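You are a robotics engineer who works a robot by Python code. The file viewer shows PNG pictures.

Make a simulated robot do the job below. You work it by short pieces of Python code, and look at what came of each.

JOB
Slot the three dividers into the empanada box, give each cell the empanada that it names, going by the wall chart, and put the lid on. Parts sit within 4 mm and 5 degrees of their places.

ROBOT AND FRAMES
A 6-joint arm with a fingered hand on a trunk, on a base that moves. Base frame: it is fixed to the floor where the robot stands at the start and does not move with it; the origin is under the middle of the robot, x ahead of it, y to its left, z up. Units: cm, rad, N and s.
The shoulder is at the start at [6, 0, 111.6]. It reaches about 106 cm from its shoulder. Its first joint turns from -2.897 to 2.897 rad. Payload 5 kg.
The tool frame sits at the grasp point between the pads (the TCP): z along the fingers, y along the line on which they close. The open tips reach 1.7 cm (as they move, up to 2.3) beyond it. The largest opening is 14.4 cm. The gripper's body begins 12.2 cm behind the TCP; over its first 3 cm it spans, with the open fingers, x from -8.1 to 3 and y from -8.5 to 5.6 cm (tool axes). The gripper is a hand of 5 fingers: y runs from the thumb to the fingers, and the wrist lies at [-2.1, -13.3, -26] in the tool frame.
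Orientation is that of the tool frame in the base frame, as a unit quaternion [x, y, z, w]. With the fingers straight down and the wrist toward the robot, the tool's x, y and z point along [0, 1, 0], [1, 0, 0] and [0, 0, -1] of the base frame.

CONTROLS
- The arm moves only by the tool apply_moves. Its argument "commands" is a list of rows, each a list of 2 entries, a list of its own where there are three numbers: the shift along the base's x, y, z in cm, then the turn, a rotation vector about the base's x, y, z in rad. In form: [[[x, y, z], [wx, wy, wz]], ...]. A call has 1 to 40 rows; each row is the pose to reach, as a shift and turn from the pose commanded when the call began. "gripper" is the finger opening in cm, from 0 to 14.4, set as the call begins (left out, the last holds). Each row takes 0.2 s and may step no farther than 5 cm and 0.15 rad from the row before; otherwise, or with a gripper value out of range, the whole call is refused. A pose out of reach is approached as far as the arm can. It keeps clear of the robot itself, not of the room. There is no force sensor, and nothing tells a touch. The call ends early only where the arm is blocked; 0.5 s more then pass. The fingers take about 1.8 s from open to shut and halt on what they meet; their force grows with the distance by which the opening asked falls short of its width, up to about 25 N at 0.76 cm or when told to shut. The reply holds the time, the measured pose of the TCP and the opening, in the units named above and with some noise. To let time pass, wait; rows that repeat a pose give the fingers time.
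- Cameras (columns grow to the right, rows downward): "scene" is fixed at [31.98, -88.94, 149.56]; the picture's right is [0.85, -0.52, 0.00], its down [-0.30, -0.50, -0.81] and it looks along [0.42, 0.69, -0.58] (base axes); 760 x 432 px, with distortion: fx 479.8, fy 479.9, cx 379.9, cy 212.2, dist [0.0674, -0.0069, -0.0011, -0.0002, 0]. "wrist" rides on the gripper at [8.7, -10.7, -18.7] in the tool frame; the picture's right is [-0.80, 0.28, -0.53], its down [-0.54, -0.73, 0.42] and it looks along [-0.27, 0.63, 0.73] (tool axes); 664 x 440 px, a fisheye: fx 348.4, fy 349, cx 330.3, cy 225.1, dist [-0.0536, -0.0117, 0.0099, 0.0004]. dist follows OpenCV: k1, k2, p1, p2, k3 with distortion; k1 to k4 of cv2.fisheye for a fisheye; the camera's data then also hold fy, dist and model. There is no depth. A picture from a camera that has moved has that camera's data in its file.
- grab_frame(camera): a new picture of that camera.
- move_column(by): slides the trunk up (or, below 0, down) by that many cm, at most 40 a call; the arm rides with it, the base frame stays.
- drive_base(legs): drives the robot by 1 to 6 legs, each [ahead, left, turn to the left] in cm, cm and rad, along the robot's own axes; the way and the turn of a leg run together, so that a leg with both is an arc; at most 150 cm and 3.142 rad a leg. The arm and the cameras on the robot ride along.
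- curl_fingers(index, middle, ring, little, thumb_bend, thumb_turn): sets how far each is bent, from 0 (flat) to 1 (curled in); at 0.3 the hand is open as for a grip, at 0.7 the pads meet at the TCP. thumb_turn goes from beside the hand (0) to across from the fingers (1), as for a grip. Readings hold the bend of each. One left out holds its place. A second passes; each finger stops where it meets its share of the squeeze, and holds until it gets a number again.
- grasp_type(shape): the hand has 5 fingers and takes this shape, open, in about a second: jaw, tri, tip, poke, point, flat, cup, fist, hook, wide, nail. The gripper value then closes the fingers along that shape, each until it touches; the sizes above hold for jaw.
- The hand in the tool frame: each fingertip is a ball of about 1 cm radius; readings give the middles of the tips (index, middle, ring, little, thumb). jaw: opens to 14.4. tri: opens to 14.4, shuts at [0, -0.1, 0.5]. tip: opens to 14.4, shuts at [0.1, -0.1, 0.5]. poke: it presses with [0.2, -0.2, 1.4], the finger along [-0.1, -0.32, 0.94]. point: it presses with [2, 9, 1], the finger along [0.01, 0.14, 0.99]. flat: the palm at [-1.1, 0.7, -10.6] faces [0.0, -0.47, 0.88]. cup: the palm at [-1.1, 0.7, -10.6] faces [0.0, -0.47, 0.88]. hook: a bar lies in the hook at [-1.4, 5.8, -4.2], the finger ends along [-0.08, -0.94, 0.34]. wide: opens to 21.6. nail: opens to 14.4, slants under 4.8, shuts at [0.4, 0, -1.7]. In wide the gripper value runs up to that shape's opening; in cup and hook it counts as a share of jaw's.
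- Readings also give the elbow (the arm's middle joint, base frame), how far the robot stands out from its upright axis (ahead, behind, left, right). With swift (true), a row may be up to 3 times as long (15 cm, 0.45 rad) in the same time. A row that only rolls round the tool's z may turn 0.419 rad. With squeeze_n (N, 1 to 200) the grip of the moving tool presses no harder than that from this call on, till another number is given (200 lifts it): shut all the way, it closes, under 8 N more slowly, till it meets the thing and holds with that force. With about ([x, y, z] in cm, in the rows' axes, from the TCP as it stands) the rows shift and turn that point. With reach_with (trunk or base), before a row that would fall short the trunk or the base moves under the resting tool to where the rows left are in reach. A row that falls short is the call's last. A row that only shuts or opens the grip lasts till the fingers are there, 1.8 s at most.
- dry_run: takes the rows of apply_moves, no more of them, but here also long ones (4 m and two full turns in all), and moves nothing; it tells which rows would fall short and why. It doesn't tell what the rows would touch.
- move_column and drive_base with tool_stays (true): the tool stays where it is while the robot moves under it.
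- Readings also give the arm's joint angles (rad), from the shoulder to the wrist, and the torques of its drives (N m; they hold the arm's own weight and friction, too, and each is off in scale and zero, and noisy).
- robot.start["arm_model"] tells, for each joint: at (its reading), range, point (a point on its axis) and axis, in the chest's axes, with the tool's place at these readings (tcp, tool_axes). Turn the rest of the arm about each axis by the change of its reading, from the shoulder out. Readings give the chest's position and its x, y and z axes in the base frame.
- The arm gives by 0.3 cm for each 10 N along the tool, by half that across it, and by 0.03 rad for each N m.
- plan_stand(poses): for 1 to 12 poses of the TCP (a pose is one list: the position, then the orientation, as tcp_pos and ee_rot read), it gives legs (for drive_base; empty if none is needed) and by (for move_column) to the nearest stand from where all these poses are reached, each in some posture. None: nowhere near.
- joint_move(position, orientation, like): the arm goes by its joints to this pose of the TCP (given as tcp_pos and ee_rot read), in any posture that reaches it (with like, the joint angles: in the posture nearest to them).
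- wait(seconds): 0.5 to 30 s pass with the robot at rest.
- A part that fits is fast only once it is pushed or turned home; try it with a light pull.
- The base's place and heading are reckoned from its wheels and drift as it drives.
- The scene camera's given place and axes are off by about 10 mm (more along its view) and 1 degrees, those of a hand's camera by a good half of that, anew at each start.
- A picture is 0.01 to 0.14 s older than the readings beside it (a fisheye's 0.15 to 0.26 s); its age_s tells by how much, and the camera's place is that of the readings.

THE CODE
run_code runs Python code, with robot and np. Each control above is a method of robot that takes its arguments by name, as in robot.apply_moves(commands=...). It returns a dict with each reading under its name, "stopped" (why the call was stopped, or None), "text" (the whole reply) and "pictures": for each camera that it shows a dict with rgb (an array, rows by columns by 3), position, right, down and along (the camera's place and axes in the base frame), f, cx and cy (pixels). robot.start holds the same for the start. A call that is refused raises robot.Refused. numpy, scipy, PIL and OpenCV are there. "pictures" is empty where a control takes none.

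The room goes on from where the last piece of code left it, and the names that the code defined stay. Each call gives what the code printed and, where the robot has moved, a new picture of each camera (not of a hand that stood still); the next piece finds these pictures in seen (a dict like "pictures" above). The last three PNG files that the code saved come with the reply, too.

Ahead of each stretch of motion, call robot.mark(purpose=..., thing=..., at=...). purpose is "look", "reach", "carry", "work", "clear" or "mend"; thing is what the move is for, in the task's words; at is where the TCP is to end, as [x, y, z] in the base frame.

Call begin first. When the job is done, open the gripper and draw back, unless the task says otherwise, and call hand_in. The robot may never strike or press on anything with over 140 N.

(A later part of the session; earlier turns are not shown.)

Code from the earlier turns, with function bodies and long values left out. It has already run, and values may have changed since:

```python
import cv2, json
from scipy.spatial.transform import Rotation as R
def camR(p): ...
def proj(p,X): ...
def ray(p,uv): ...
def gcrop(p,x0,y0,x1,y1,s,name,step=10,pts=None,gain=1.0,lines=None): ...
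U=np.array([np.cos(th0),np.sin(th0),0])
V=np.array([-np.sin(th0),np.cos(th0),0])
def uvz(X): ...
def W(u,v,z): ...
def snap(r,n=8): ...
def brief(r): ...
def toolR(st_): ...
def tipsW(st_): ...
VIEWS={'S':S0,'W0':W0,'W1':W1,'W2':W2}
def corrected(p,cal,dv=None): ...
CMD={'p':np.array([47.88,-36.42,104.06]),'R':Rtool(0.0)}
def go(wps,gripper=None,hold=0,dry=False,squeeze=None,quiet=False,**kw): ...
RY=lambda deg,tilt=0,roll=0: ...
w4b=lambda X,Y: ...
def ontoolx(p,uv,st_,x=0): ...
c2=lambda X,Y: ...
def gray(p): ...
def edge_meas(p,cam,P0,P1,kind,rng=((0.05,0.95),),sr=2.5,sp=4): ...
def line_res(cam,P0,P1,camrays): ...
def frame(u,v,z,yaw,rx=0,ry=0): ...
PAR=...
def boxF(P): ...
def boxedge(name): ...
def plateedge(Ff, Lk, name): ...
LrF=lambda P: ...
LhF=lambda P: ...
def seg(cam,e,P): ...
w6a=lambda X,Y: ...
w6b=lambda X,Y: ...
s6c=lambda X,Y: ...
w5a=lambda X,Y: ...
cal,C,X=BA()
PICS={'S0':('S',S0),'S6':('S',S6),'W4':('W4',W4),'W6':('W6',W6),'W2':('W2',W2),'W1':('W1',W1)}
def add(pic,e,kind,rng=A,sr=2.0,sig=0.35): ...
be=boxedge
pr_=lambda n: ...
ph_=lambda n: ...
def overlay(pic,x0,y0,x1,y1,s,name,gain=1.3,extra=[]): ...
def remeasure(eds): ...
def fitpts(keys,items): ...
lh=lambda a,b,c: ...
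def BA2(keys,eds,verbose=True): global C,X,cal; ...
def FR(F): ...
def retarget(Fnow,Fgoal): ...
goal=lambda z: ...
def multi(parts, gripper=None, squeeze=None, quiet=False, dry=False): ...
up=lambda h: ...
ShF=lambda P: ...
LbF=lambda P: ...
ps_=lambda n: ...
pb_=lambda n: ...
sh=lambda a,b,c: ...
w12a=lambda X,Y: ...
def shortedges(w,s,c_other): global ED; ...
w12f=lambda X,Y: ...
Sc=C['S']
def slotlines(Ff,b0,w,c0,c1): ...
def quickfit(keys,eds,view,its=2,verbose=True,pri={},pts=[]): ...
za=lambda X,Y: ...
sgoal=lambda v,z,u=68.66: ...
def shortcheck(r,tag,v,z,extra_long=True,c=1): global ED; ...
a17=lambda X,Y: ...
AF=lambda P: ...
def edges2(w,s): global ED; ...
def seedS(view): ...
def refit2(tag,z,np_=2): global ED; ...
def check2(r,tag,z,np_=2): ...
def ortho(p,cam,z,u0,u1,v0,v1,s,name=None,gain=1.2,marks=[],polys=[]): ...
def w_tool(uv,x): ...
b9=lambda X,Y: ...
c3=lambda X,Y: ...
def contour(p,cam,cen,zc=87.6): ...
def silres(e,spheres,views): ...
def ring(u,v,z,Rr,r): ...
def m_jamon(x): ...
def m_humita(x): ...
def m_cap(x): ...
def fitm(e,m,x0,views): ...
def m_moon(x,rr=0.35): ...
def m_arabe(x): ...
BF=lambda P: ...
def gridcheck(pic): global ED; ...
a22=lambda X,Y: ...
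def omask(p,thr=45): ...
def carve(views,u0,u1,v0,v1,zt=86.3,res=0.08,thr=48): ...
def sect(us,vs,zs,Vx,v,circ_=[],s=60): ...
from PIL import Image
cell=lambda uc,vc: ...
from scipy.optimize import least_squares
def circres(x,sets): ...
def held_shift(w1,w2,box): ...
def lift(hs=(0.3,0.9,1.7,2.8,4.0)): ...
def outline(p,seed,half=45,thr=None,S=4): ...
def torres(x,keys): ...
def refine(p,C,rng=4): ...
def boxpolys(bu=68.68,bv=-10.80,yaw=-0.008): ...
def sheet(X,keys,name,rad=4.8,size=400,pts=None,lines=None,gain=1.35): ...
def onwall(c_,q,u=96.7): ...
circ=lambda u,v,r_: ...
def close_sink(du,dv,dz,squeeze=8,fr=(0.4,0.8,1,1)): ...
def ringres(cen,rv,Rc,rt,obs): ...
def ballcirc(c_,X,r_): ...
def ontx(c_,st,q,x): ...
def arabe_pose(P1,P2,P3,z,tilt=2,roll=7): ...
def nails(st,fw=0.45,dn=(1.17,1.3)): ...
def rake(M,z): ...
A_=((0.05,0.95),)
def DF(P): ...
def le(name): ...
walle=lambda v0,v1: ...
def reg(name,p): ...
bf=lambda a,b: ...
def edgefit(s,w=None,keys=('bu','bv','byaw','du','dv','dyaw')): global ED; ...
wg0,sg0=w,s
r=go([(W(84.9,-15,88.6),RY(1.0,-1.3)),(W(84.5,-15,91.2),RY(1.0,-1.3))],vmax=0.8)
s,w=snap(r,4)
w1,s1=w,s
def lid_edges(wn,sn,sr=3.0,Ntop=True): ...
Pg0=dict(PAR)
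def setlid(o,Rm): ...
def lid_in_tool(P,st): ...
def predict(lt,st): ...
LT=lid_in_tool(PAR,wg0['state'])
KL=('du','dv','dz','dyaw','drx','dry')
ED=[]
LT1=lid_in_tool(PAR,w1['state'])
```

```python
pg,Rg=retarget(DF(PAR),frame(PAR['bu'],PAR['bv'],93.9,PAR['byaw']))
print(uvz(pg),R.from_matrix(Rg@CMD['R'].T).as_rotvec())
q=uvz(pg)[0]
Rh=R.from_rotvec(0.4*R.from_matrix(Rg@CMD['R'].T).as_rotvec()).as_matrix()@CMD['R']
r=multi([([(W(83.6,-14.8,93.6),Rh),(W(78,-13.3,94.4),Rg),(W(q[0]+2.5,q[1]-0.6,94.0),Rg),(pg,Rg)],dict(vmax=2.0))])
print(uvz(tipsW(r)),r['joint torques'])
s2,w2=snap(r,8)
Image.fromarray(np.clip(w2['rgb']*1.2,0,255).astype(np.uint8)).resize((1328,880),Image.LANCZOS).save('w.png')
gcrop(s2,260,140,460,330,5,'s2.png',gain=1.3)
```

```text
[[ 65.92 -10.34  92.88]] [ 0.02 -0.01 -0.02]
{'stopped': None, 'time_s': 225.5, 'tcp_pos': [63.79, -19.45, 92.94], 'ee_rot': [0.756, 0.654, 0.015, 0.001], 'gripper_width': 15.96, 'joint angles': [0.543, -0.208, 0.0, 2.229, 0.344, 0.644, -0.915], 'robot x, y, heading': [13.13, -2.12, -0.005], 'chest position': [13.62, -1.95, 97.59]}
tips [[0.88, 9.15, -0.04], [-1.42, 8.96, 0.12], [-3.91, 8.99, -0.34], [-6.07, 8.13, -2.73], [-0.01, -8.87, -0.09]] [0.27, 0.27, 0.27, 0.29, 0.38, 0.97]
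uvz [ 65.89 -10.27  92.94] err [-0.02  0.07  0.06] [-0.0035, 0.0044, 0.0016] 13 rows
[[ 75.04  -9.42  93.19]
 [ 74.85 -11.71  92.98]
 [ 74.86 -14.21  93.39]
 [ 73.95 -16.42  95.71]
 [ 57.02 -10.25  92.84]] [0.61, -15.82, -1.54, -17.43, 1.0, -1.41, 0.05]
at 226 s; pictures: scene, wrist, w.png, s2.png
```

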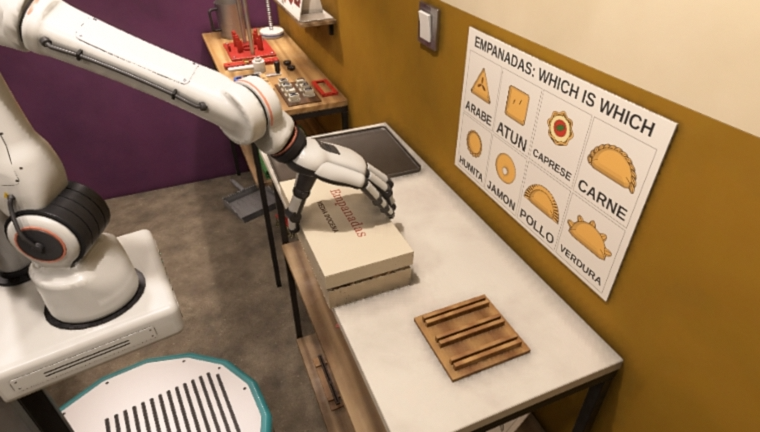

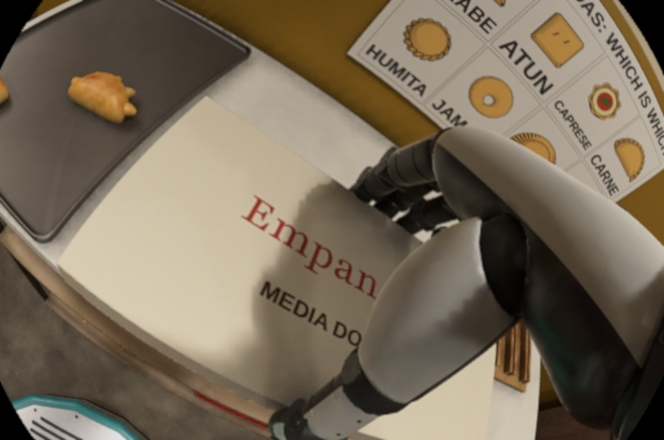

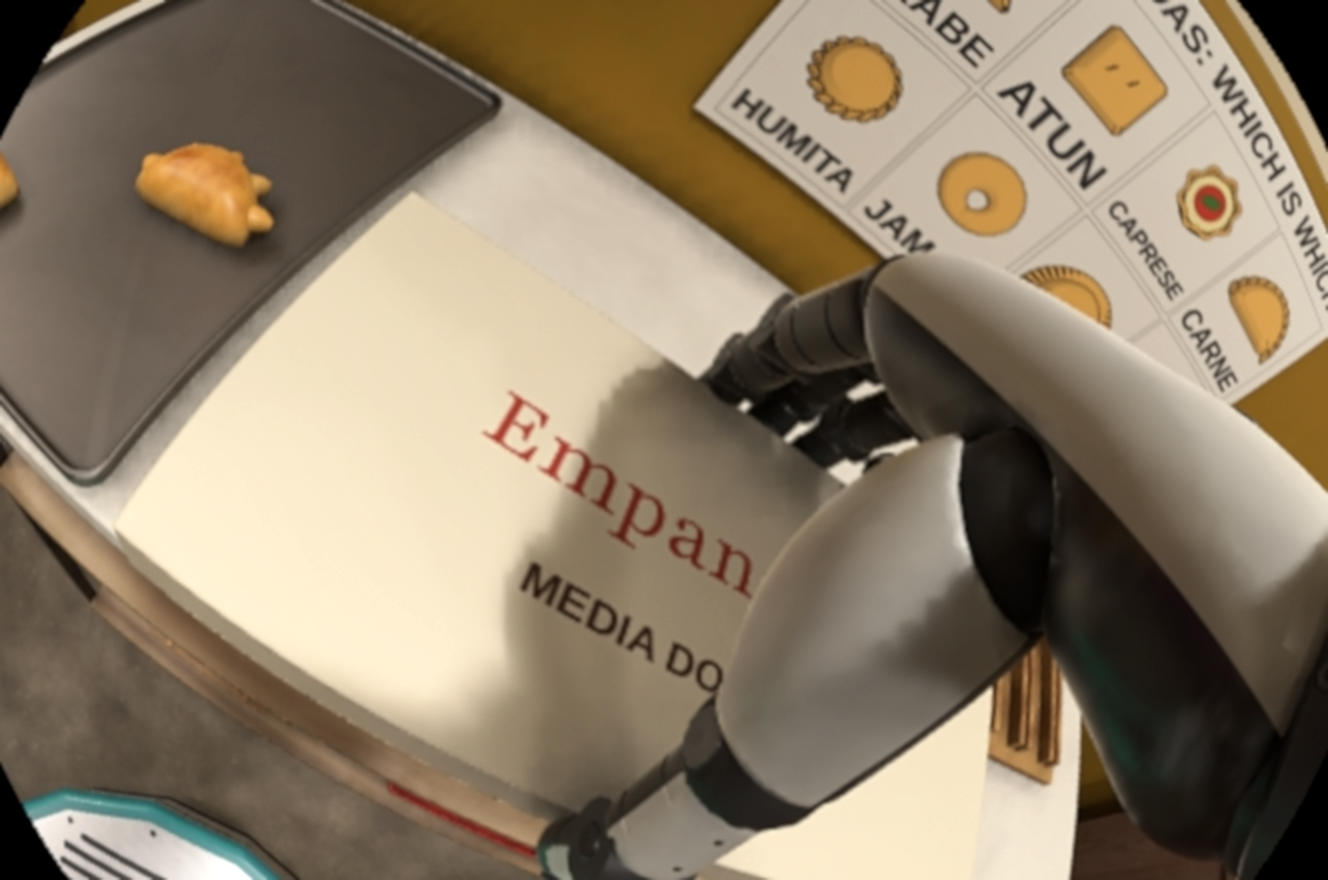

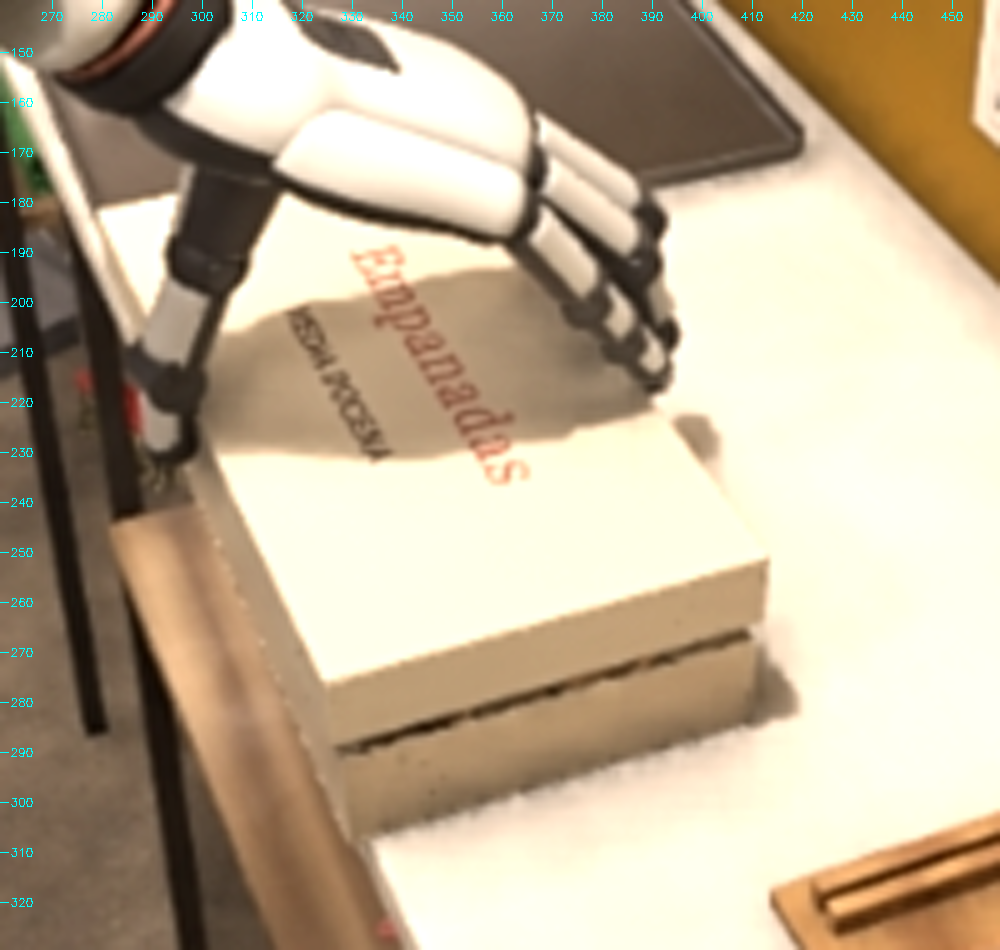

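```python
def lidfit(tag,s,w,lt,show=True,rim=True):
    global ED
    predict(lt,w['state']);print('pred',{k:round(float(PAR[k]),3) for k in KL})
    ED=[];wn,sn='w'+tag,'s'+tag;reg(wn,w);PICS[sn]=('S',s)
    add(wn,le('L_top'),'step',((0.04,0.96),),4);add(wn,le('F_top'),'step',((0.02,0.38),),4);add(wn,le('N_top'),'step',((0.02,0.34),),3);add(wn,le('R_top'),'step',((0.03,0.55),),4)
    add(wn,le('N_bot'),'step',((0.03,0.3),),3)
    add(sn,le('N_top'),'step',((0.62,0.97),),2.5);add(sn,le('F_top'),'step',((0.68,0.76),),2.5);add(sn,le('R_top'),'step',A_,2.5);add(sn,le('L_top'),'step',((0.03,0.2),),2.5)
    add(sn,le('FR_vert'),'step',((0.15,0.85),),2.5)
    quickfit(KL,ED,wn,its=4)
    if show:
        overlay(wn,0,60,560,440,2,'w.png',extra=[be('N_bot'),be('N_out')]);overlay(sn,270,170,430,320,7,'s.png',gain=1.0,extra=[be('R_out'),be('R_bot'),be('N_bot'),le('R_bot'),le('N_bot')])
    lt2=lid_in_tool(PAR,w['state']);print('in tool',lt2[0],np.round(R.from_matrix(lt2[1]@lt[1].T).as_rotvec(),4).tolist())
    print('rel to box',round(PAR['du']-PAR['bu'],3),round(PAR['dv']-PAR['bv'],3),round(PAR['dyaw']-PAR['byaw'],4))
    return lt2
LT2=lidfit('h1',s2,w2,LT1)
```

```text
pred {'du': 66.179, 'dv': -10.721, 'dz': 93.81, 'dyaw': -0.004, 'drx': -0.001, 'dry': 0.003}
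cost 38.3 dv [ 0.01  0.05 -0.03] [-0.0003, -0.0003, 0.0015]
du=65.943±0.039; dv=-10.757±0.084; dz=94.028±0.065; dyaw=0.001±0.003; drx=-0.010±0.002; dry=0.017±0.003
[('wh1', 51, -0.0), ('wh1', 37, -0.06), ('wh1', 49, -0.42), ('wh1', 17, -0.2), ('wh1', 36, 0.71), ('sh1', 10, -0.14), ('sh1', 2, -0.05), ('sh1', 20, 0.05), ('sh1', 3, 0.19), ('sh1', 2, 0.62)]
[]
in tool [-0.47  0.07 -1.1 ] [0.0141, -0.0089, -0.0046]
rel to box -0.25 0.056 0.0083
at 226 s; pictures: w.png, s.png
```

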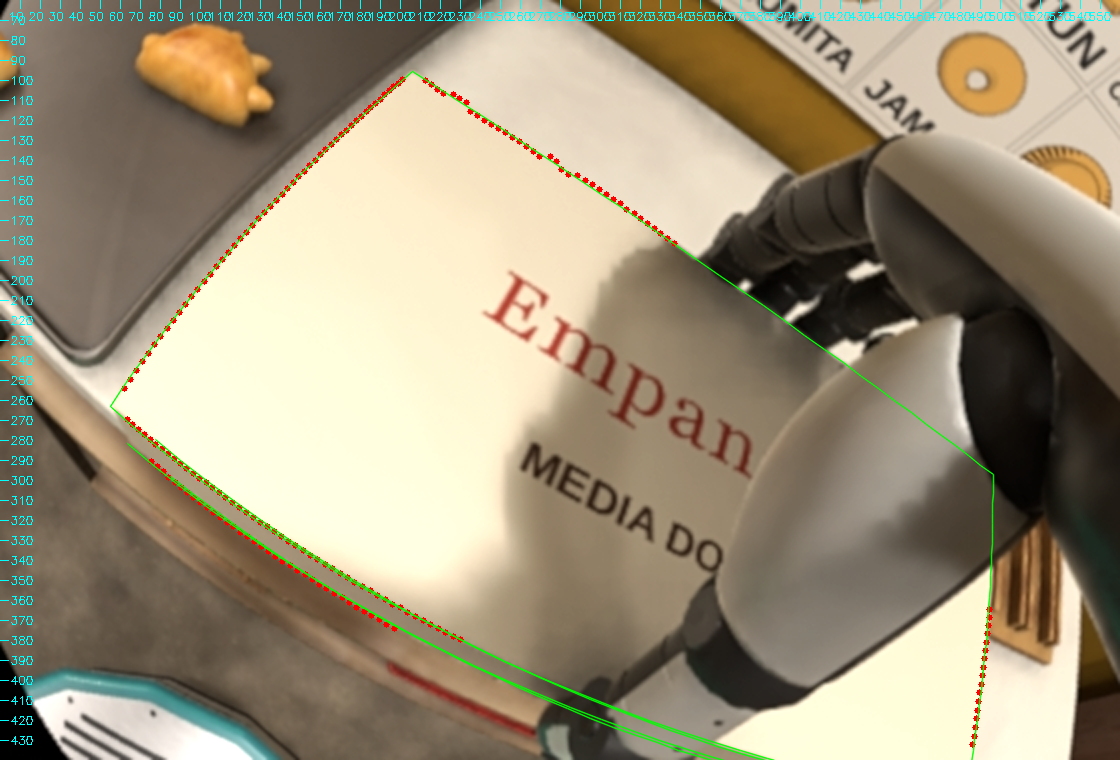

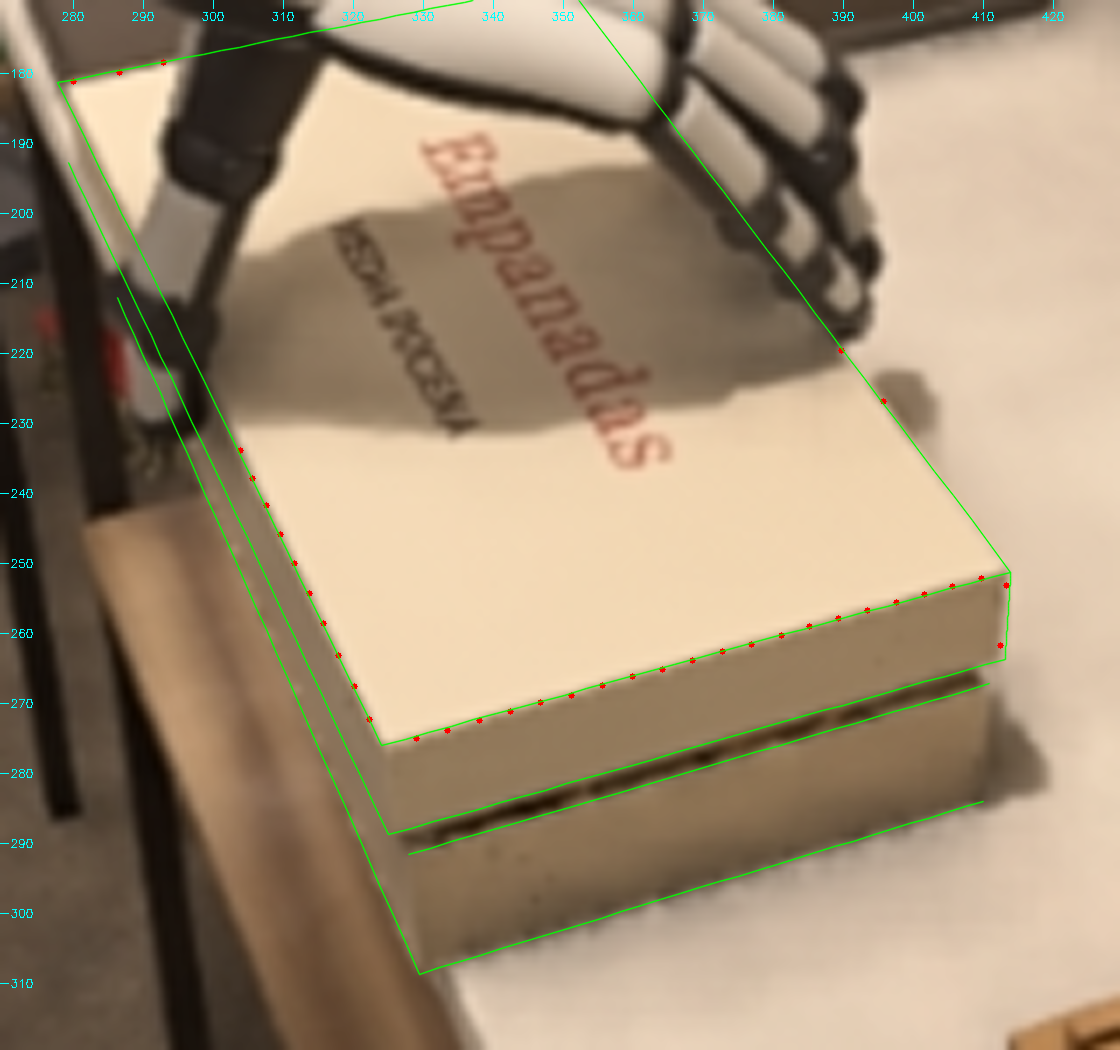

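```python
def chroma(p,k=600):
    q=dict(p);x=p['rgb'].astype(np.float32);c=(x[...,0]-x[...,2])/(x.sum(2)/3+10)
    q['rgb']=np.repeat(np.clip(c*k,0,255)[...,None],3,2);return q
gcrop(chroma(w2),0,60,560,440,2,'w.png',gain=1.0);gcrop(chroma(s2,400),270,170,430,320,7,'s.png',gain=1.0)
```

```text
at 226 s; pictures: w.png, s.png
```

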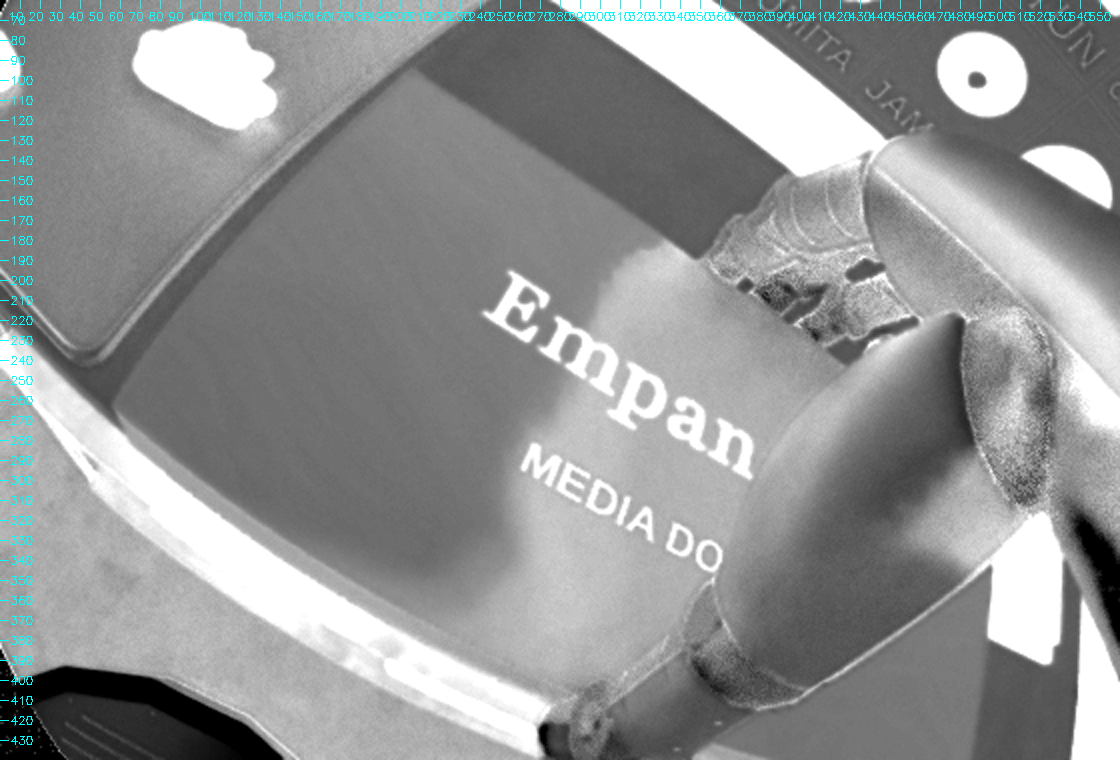

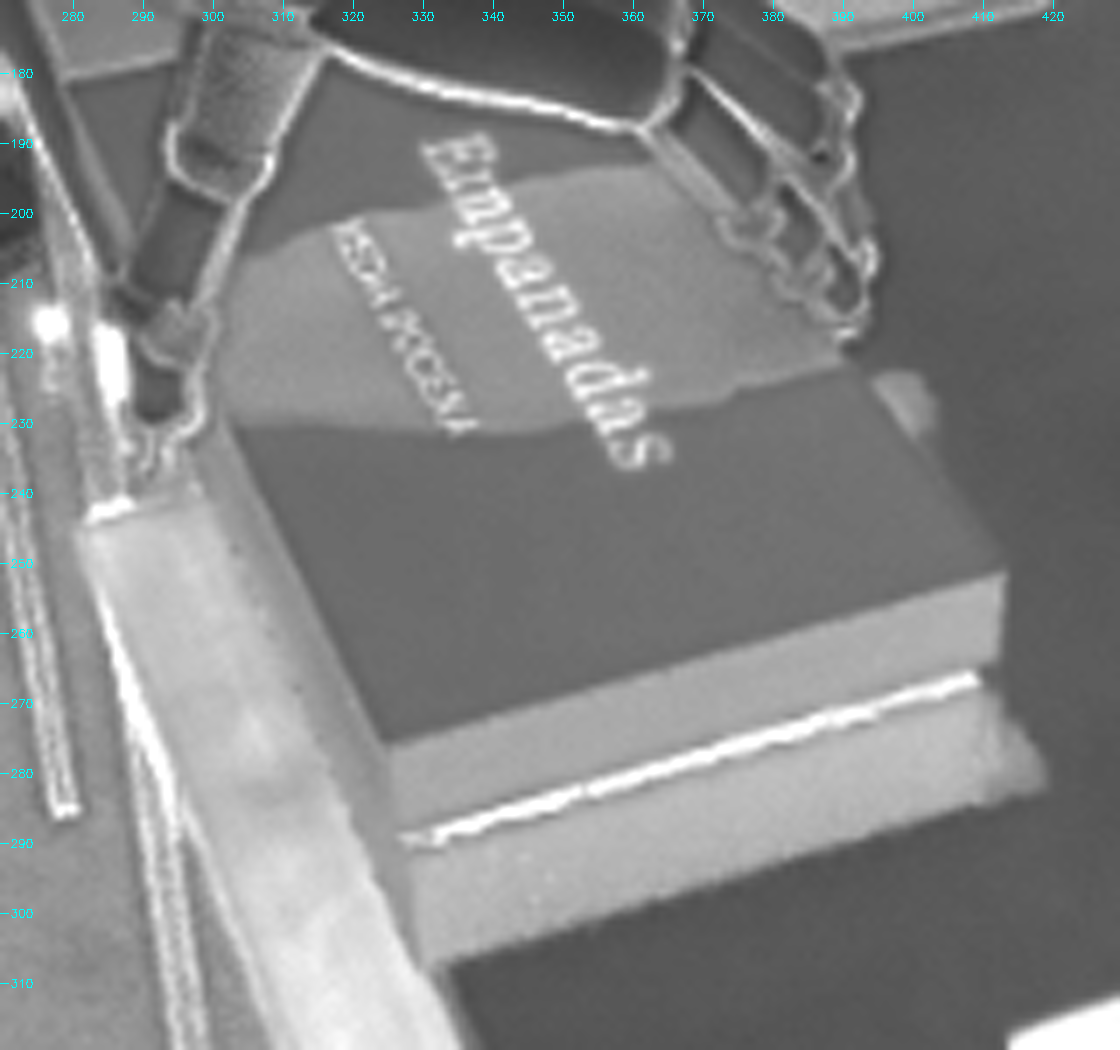

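```python
from scipy.ndimage import gaussian_filter
def hp(p):
    g=np.log(p['rgb'][...,1].astype(np.float32)+3);return gaussian_filter(g,0.7)-gaussian_filter(g,3.0)
def track(pa,pb,pts,h=11,sr=14):
    a,b=hp(pa),hp(pb);out=[]
    for x,y in pts:
        x,y=int(x),int(y);t=a[y-h:y+h+1,x-h:x+h+1];s_=b[y-h-sr:y+h+sr+1,x-h-sr:x+h+sr+1]
        m=cv2.matchTemplate(s_,t,cv2.TM_CCOEFF_NORMED);iy,ix=np.unravel_index(m.argmax(),m.shape)
        f=lambda l,c,r_:0.5*(l-r_)/(l-2*c+r_)
        out.append((x+ix-sr+f(*m[iy,ix-1:ix+2]),y+iy-sr+f(*m[iy-1:iy+2,ix]),m.max()))
    return np.array(out)
TP=np.array([(258,207),(285,226),(305,243),(322,258),(345,267),(362,282),(275,288),(297,303),(318,315),(343,330)])
def onplane(cam,uv,F):
    o,Rm=FR(F);dd=ray(cam,np.array(uv,float));n=Rm[:,2];t=((o-cam['position'])@n)/(dd@n);X=cam['position']+dd*t[:,None];return (X-o)@Rm
WE=[('L_top',((0.04,0.96),),'c'),('F_top',((0.02,0.3),),'c'),('N_top',((0.02,0.3),),'g'),('R_top',((0.03,0.22),),'c')]
def wrist_only(w,P0,TXT=None,keys=KL,off=None):
    cam=corrected(w,cal);P=dict(P0);pc={'c':chroma(w),'g':w}
    if TXT is not None: tr=track(wg0,w,TP)
    for it in range(4):
        ms=[]
        for n,rng,k in WE:
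            m=edge_meas(pc[k],cam,*le(n)(P),'step',rng,4 if it==0 else 2.5);ms.append(ray(w,m)@camR(w).T if len(m) else np.zeros((0,3)))
        def f(x,raw=False):
            Q=dict(P);Q.update(zip(keys,x));r_=[line_res(cam,*le(n)(Q),m)-(0 if off is None else off[i]) for i,((n,_,_),m) in enumerate(zip(WE,ms))]
            if raw: return r_
            r_=[a/0.3/np.sqrt(max(1,len(a)/6)) for a in r_]
            if TXT is not None: F=DF(Q);r_.append((proj(cam,[F(*t) for t in TXT])-tr[:,:2]).ravel()/0.25)
            return np.concatenate(r_)
        q=least_squares(f,[P[k] for k in keys],loss='soft_l1',x_scale='jac');P.update(zip(keys,q.x))
    cov=np.linalg.pinv(q.jac.T@q.jac)
    print(round(q.cost,1),'; '.join(f"{k}={P[k]:.3f}±{np.sqrt(cov[i,i]):.3f}" for i,k in enumerate(keys)),[(len(a),round(float(np.median(a)),2)) for a in f(q.x,True)])
    return P,[float(np.median(a)) for a in f(q.x,True)]
Pa,_=wrist_only(wg0,Pg0)
TXT=onplane(corrected(wg0,cal),TP,DF(Pa));print(TXT.round(2))
def rel(P,w):
    cam=corrected(w,cal);o,Rm=FR(DF(P));Rc=camR(cam);return Rc@(o-cam['position']),Rc@Rm
predict(LT1,w1['state']);Pb,_=wrist_only(w1,PAR,TXT)
predict(LT1,w2['state']);Pc,_=wrist_only(w2,PAR,TXT)
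for P,w_ in((Pa,wg0),(Pb,w1),(Pc,w2)):
    lt=lid_in_tool(P,w_['state']);print(lt[0],np.round(R.from_matrix(lt[1]@LT[1].T).as_rotvec(),4).tolist(),rel(P,w_)[0],uvz(np.array(w_['state']['tcp_pos'])))
print(Pg0['du'],Pg0['dv'],Pg0['dz'],Pg0['dyaw'])
```

```text
3.4 du=85.244±0.018; dv=-15.472±0.046; dz=88.969±0.021; dyaw=-0.003±0.003; drx=-0.004±0.006; dry=-0.008±0.007 [(52, -0.04), (29, 0.01), (44, -0.0), (3, 0.05)]
[[ 1.49  7.92  0.  ]
 [ 1.47  5.89 -0.  ]
 [ 1.25  4.27  0.  ]
 [ 1.02  2.87  0.  ]
 [ 1.43  1.17  0.  ]
 [ 1.18 -0.36 -0.  ]
 [-2.52  4.78 -0.  ]
 [-2.6   3.24  0.  ]
 [-2.57  1.77 -0.  ]
 [-2.61 -0.1  -0.  ]]
22.0 du=84.727±0.010; dv=-15.542±0.006; dz=92.261±0.011; dyaw=0.011±0.001; drx=-0.028±0.001; dry=0.002±0.002 [(52, 0.33), (28, 0.08), (43, -0.03), (3, -0.03)]
45.6 du=65.931±0.011; dv=-10.836±0.008; dz=94.041±0.013; dyaw=-0.002±0.001; drx=-0.008±0.001; dry=0.016±0.003 [(51, -0.2), (28, 1.0), (43, -0.11), (4, -0.1)]
[-0.42  0.18 -1.18] [-0.0081, -0.004, 0.0072] [ 1.45  4.37 21.77] [[ 85.09 -15.05  87.78]]
[-0.53  0.25 -0.9 ] [-0.0006, -0.0244, -0.0065] [ 1.45  4.47 21.79] [[ 84.49 -15.02  91.35]]
[-0.54  0.06 -1.11] [0.0135, -0.0291, -0.0118] [ 1.39  4.5  21.79] [[ 65.89 -10.27  92.94]]
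85.26459213449012 -15.373380744052406 88.84423892950534 0.00386397261284189
at 226 s; pictures: none, as the robot has not moved
```

```python
Fn=frame(65.95,-10.75,94.0,0.001,-0.008,0.018)
pg,Rg=retarget(Fn,frame(PAR['bu'],PAR['bv'],93.3,PAR['byaw']))
print(uvz(pg),np.round(R.from_matrix(Rg@CMD['R'].T).as_rotvec(),4).tolist())
r=go([(pg,Rg)],vmax=0.4,wmax=0.02)
print(uvz(tipsW(r)),r['joint torques'])
s3,w3=snap(r,8)
def lid_from_cam(w,relp):
    cam=corrected(w,cal);Rc=camR(cam);setlid(cam['position']+Rc.T@relp[0],Rc.T@relp[1])
RELc=rel(Pc,w2)
lid_from_cam(w3,RELc);print({k:round(float(PAR[k]),3) for k in KL})
Pd,_=wrist_only(w3,PAR,TXT);PAR.update(Pd)
def scene_lid(s,tag,keys=('du','dv','dyaw'),show=True):
    global ED;ED=[];PICS[tag]=('S',s);PICS[tag+'c']=('S',chroma(s,400))
    add(tag,le('N_top'),'step',((0.64,0.97),),2.5);add(tag+'c',le('F_top'),'step',((0.8,0.96),),2.5);add(tag,le('R_top'),'step',A_,2.5);add(tag,le('L_top'),'step',((0.03,0.2),),2.5)
    add(tag,le('N_top'),'step',((0.03,0.18),),2.0)
    P=dict(PAR)
    for it in range(3):
        for e in ED:
            v,p=PICS[e['pic']];e['m']=edge_meas(p,Sc,*e['e'](P),e['kind'],e['rng'],e['sr']);e['rays']=ray(VIEWS[v],e['m'])@camR(VIEWS[v]).T if len(e['m']) else np.zeros((0,3))
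        def f(x):
            Q=dict(P);Q.update(zip(keys,x));return np.concatenate([line_res(Sc,*e['e'](Q),e['rays'])/e['sig'] for e in ED if len(e['rays'])])
        q=least_squares(f,[P[k] for k in keys],loss='soft_l1');P.update(zip(keys,q.x))
    print('scene',{k:round(float(P[k]),3) for k in KL},[(len(e['rays']),round(float(np.median(line_res(Sc,*e['e'](P),e['rays']))),2)) for e in ED if len(e['rays'])])
    return P
Ps=scene_lid(s3,'s3')
print(PAR['bu'],PAR['bv'],PAR['byaw'])
overlay('s3',270,170,430,320,7,'s.png',gain=1.0,extra=[be('R_out'),be('R_bot'),be('N_bot'),le('R_bot'),le('N_bot')])
gcrop(s3,270,170,430,320,7,'s2.png',gain=1.1)
```

```text
[[ 66.19 -10.39  92.18]] [0.0053, -0.019, -0.0087]
{'stopped': None, 'time_s': 226.6, 'tcp_pos': [64.06, -19.63, 92.08], 'ee_rot': [0.759, 0.651, 0.026, 0.005], 'gripper_width': 15.96, 'joint angles': [0.552, -0.199, 0.0, 2.25, 0.417, 0.606, -0.962], 'robot x, y, heading': [13.13, -2.12, -0.005], 'chest position': [13.62, -1.95, 97.59]}
tips [[0.88, 9.15, -0.04], [-1.42, 8.96, 0.12], [-3.91, 8.99, -0.34], [-6.07, 8.13, -2.73], [-0.01, -8.87, -0.09]] [0.27, 0.27, 0.27, 0.29, 0.38, 0.97]
uvz [ 66.19 -10.41  92.08] err [-0.01 -0.01 -0.1 ] [-0.0004, 0.0016, 0.0017] 4 rows
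[[ 75.34  -9.64  92.53]
 [ 75.13 -11.93  92.28]
 [ 75.11 -14.44  92.66]
 [ 74.13 -16.66  94.94]
 [ 57.32 -10.31  91.8 ]] [1.23, -17.05, -1.71, -16.92, 1.07, -1.42, 0.04]
{'du': 66.294, 'dv': -10.811, 'dz': 93.168, 'dyaw': -0.01, 'drx': 0.003, 'dry': -0.004}
25.0 du=66.242±0.011; dv=-10.779±0.009; dz=93.249±0.013; dyaw=-0.012±0.001; drx=0.007±0.002; dry=0.000±0.002 [(52, -0.34), (28, 0.11), (44, -0.14), (3, 0.22)]
scene {'du': 66.225, 'dv': -10.708, 'dz': 93.249, 'dyaw': 0.001, 'drx': 0.007, 'dry': 0.0} [(10, 0.16), (5, -0.55), (20, -0.06), (3, 0.54), (3, -0.83)]
66.19319525682603 -10.812745380044655 -0.0076316977944946435
at 227 s; pictures: scene, wrist, s.png, s2.png
```

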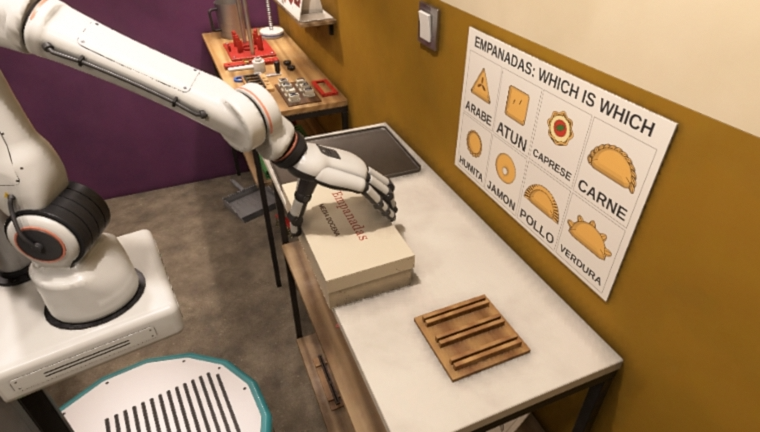

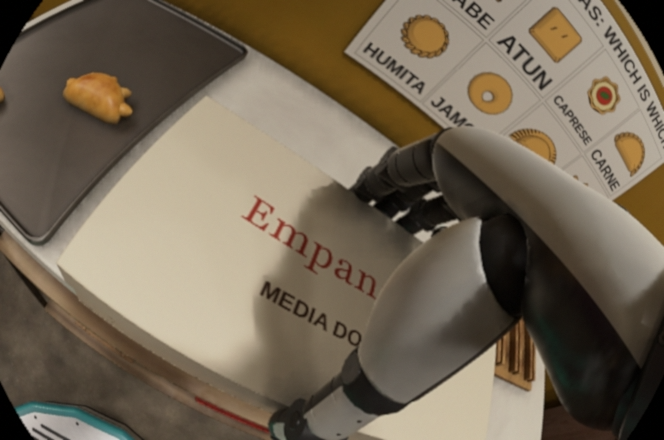

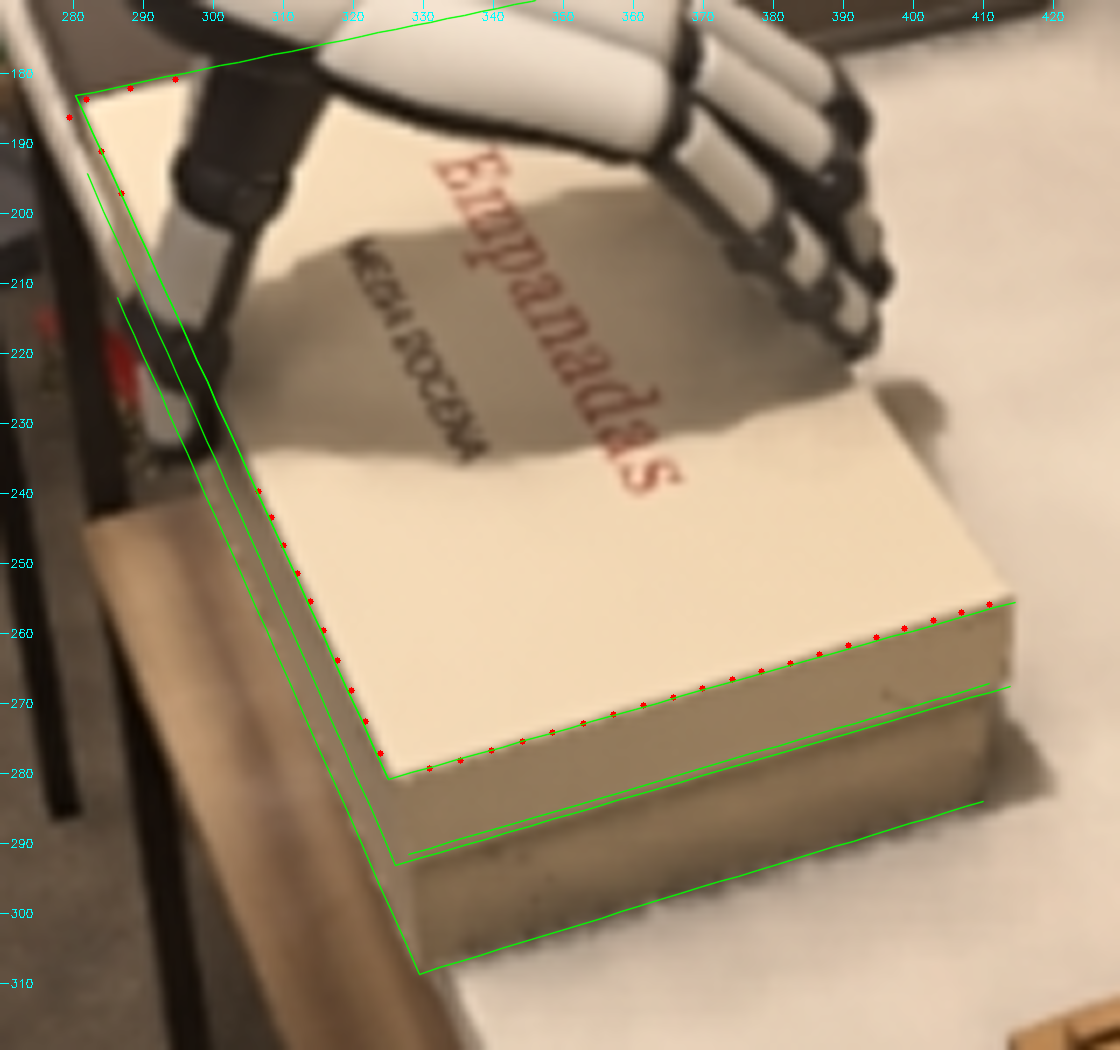

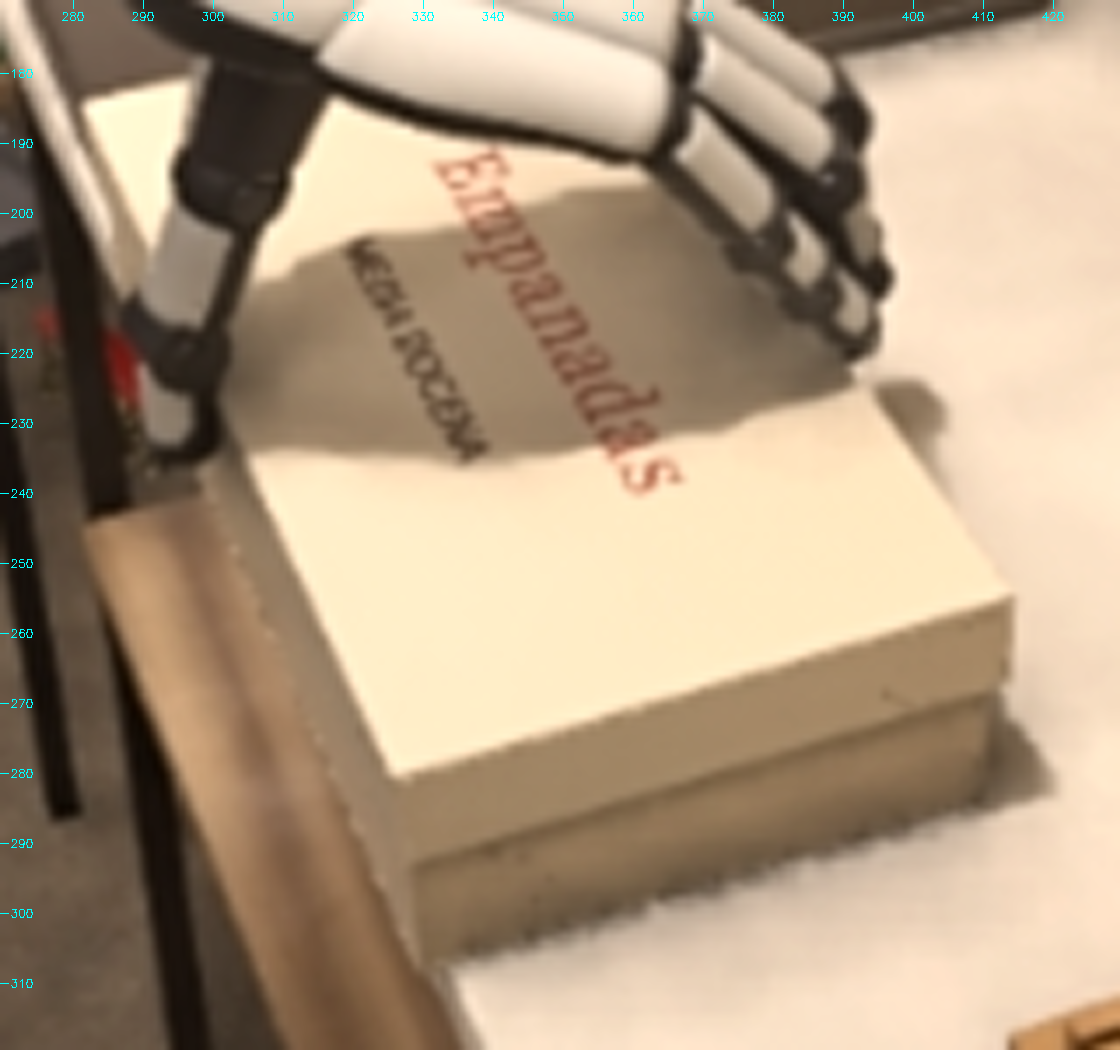

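```python
q=uvz(CMD['p'])[0]
r=go([(W(q[0]-0.05,q[1]-0.05,q[2]-0.2),CMD['R']),(W(q[0]-0.05,q[1]-0.05,q[2]-1.0),CMD['R'])],vmax=0.3)
print(uvz(tipsW(r)),r['joint torques'])
s4,w4=snap(r,6)
lid_from_cam(w4,rel(Pd,w3));print({k:round(float(PAR[k]),3) for k in KL})
Pe,_=wrist_only(w4,PAR,TXT);PAR.update(Pe);print(rel(Pd,w3)[0],rel(Pe,w4)[0])
Ps=scene_lid(s4,'s4')
gcrop(s4,270,170,430,320,7,'s2.png',gain=1.1)
```

```text
{'stopped': None, 'time_s': 227.8, 'tcp_pos': [64.12, -19.66, 91.21], 'ee_rot': [0.759, 0.651, 0.026, 0.005], 'gripper_width': 15.98, 'joint angles': [0.555, -0.185, 0.0, 2.262, 0.452, 0.581, -0.99], 'robot x, y, heading': [13.13, -2.12, -0.005], 'chest position': [13.63, -1.95, 97.59]}
tips [[0.88, 9.15, -0.04], [-1.6, 8.89, 0.12], [-3.91, 8.99, -0.34], [-6.07, 8.13, -2.73], [0.13, -8.89, -0.12]] [0.27, 0.27, 0.27, 0.29, 0.38, 0.97]
uvz [ 66.25 -10.43  91.21] err [ 0.11 -0.    0.03] [-0.0004, 0.0016, 0.0017] 5 rows
[[ 75.4   -9.66  91.66]
 [ 75.12 -12.13  91.41]
 [ 75.18 -14.46  91.79]
 [ 74.19 -16.68  94.07]
 [ 57.37 -10.19  90.97]] [1.29, -16.53, -2.01, -16.66, 1.06, -1.45, -0.01]
{'du': 66.278, 'dv': -11.134, 'dz': 92.291, 'dyaw': -0.012, 'drx': 0.005, 'dry': -0.001}
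20.2 du=66.289±0.010; dv=-11.130±0.008; dz=92.269±0.011; dyaw=-0.013±0.001; drx=0.005±0.001; dry=-0.002±0.002 [(52, -0.38), (28, 0.1), (43, -0.11), (3, 0.07)]
[ 1.39  4.48 21.68] [ 1.38  4.49 21.71]
scene {'du': 66.331, 'dv': -10.823, 'dz': 92.269, 'dyaw': -0.007, 'drx': 0.005, 'dry': -0.002} [(10, 0.19), (5, -0.62), (20, -0.05), (3, 0.26), (3, -0.41)]
at 228 s; pictures: scene, wrist, s2.png
```

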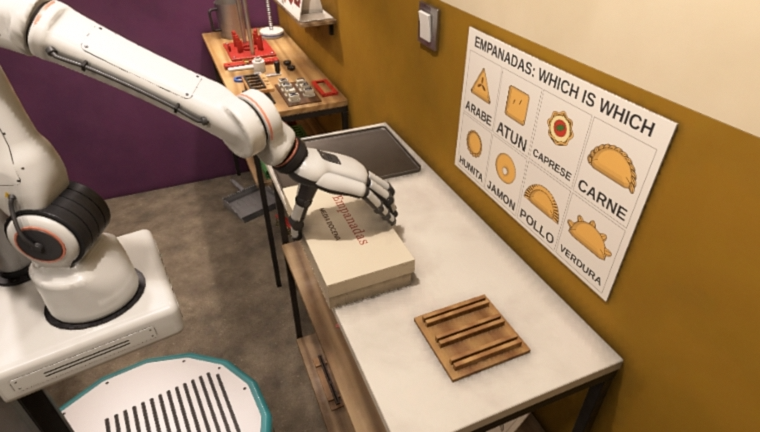

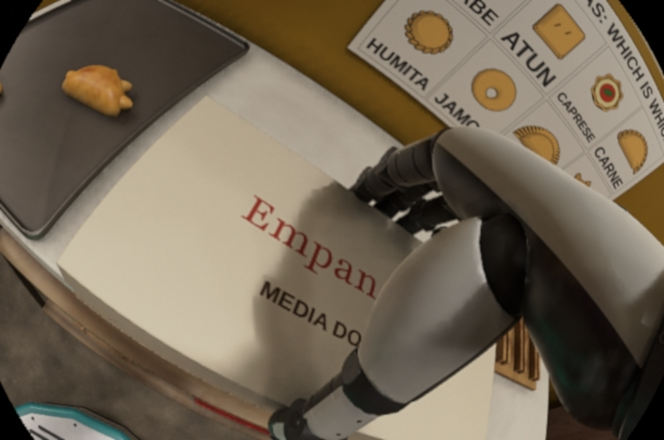

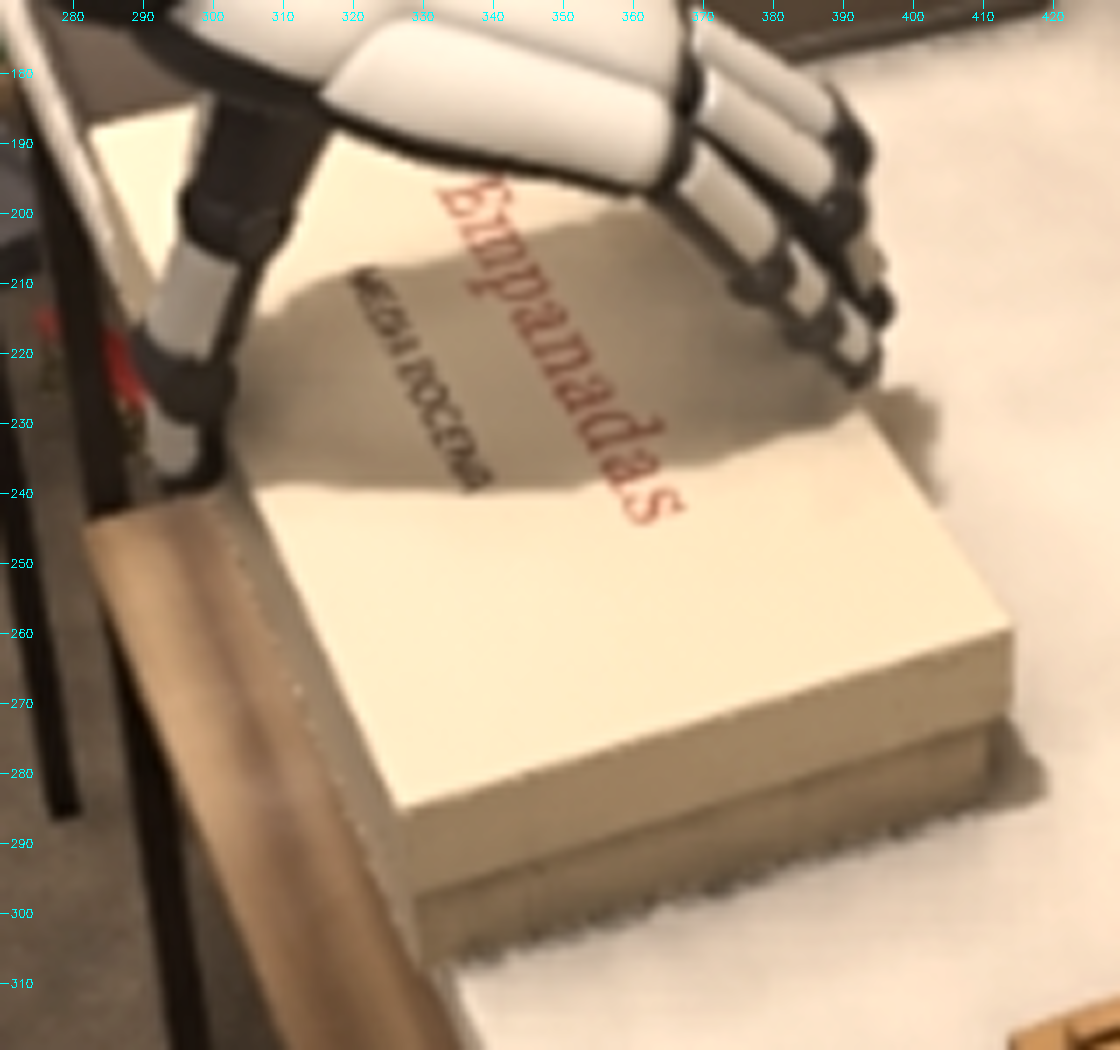

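```python
q=uvz(CMD['p'])[0]
robot.mark(purpose='work',thing='lid: press it home on the box',at=W(q[0]-0.05,q[1],q[2]-2.15).tolist())
r=go([(W(q[0]-0.05,q[1],q[2]-2.15),CMD['R'])],vmax=0.5)
print(uvz(tipsW(r)),r['joint torques'])
s5,w5=snap(r,6)
lid_from_cam(w5,rel(Pe,w4));print({k:round(float(PAR[k]),3) for k in KL})
Pf,_=wrist_only(w5,PAR,TXT);PAR.update(Pf);print(rel(Pe,w4)[0],rel(Pf,w5)[0])
Ps=scene_lid(s5,'s5')
gcrop(s5,270,170,430,320,7,'s2.png',gain=1.1)
```

```text
{'stopped': None, 'time_s': 229.4, 'tcp_pos': [64.14, -19.66, 89.23], 'ee_rot': [0.759, 0.651, 0.024, 0.004], 'gripper_width': 15.86, 'joint angles': [0.552, -0.157, 0.0, 2.288, 0.517, 0.531, -1.033], 'robot x, y, heading': [13.12, -2.12, -0.005], 'chest position': [13.61, -1.95, 97.59]}
tips [[0.97, 8.97, -0.03], [-1.53, 8.92, 0.2], [-3.95, 8.82, -0.25], [-6.07, 8.13, -2.73], [0.01, -8.91, -0.06]] [0.28, 0.28, 0.27, 0.29, 0.38, 0.97]
uvz [ 66.27 -10.43  89.23] err [ 0.18 -0.01  0.2 ] [-0.0015, 0.0059, 0.0017] 6 rows
[[ 75.24  -9.57  89.62]
 [ 75.17 -12.06  89.32]
 [ 75.03 -14.49  89.69]
 [ 74.22 -16.68  92.07]
 [ 57.36 -10.31  88.96]] [1.29, -15.36, -1.64, -14.02, 0.74, -1.17, 0.02]
{'du': 66.266, 'dv': -10.994, 'dz': 90.293, 'dyaw': -0.013, 'drx': 0.005, 'dry': 0.002}
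14.2 du=66.216±0.010; dv=-11.009±0.007; dz=90.289±0.011; dyaw=-0.012±0.001; drx=0.003±0.001; dry=0.008±0.002 [(52, -0.21), (28, 0.15), (44, -0.11), (3, 0.09)]
[ 1.38  4.49 21.71] [ 1.38  4.53 21.68]
scene {'du': 66.215, 'dv': -10.89, 'dz': 90.289, 'dyaw': -0.005, 'drx': 0.003, 'dry': 0.008} [(10, 0.2), (5, -0.56), (20, -0.03), (3, 0.17), (2, -0.31)]
at 229 s; pictures: scene, wrist, s2.png
```

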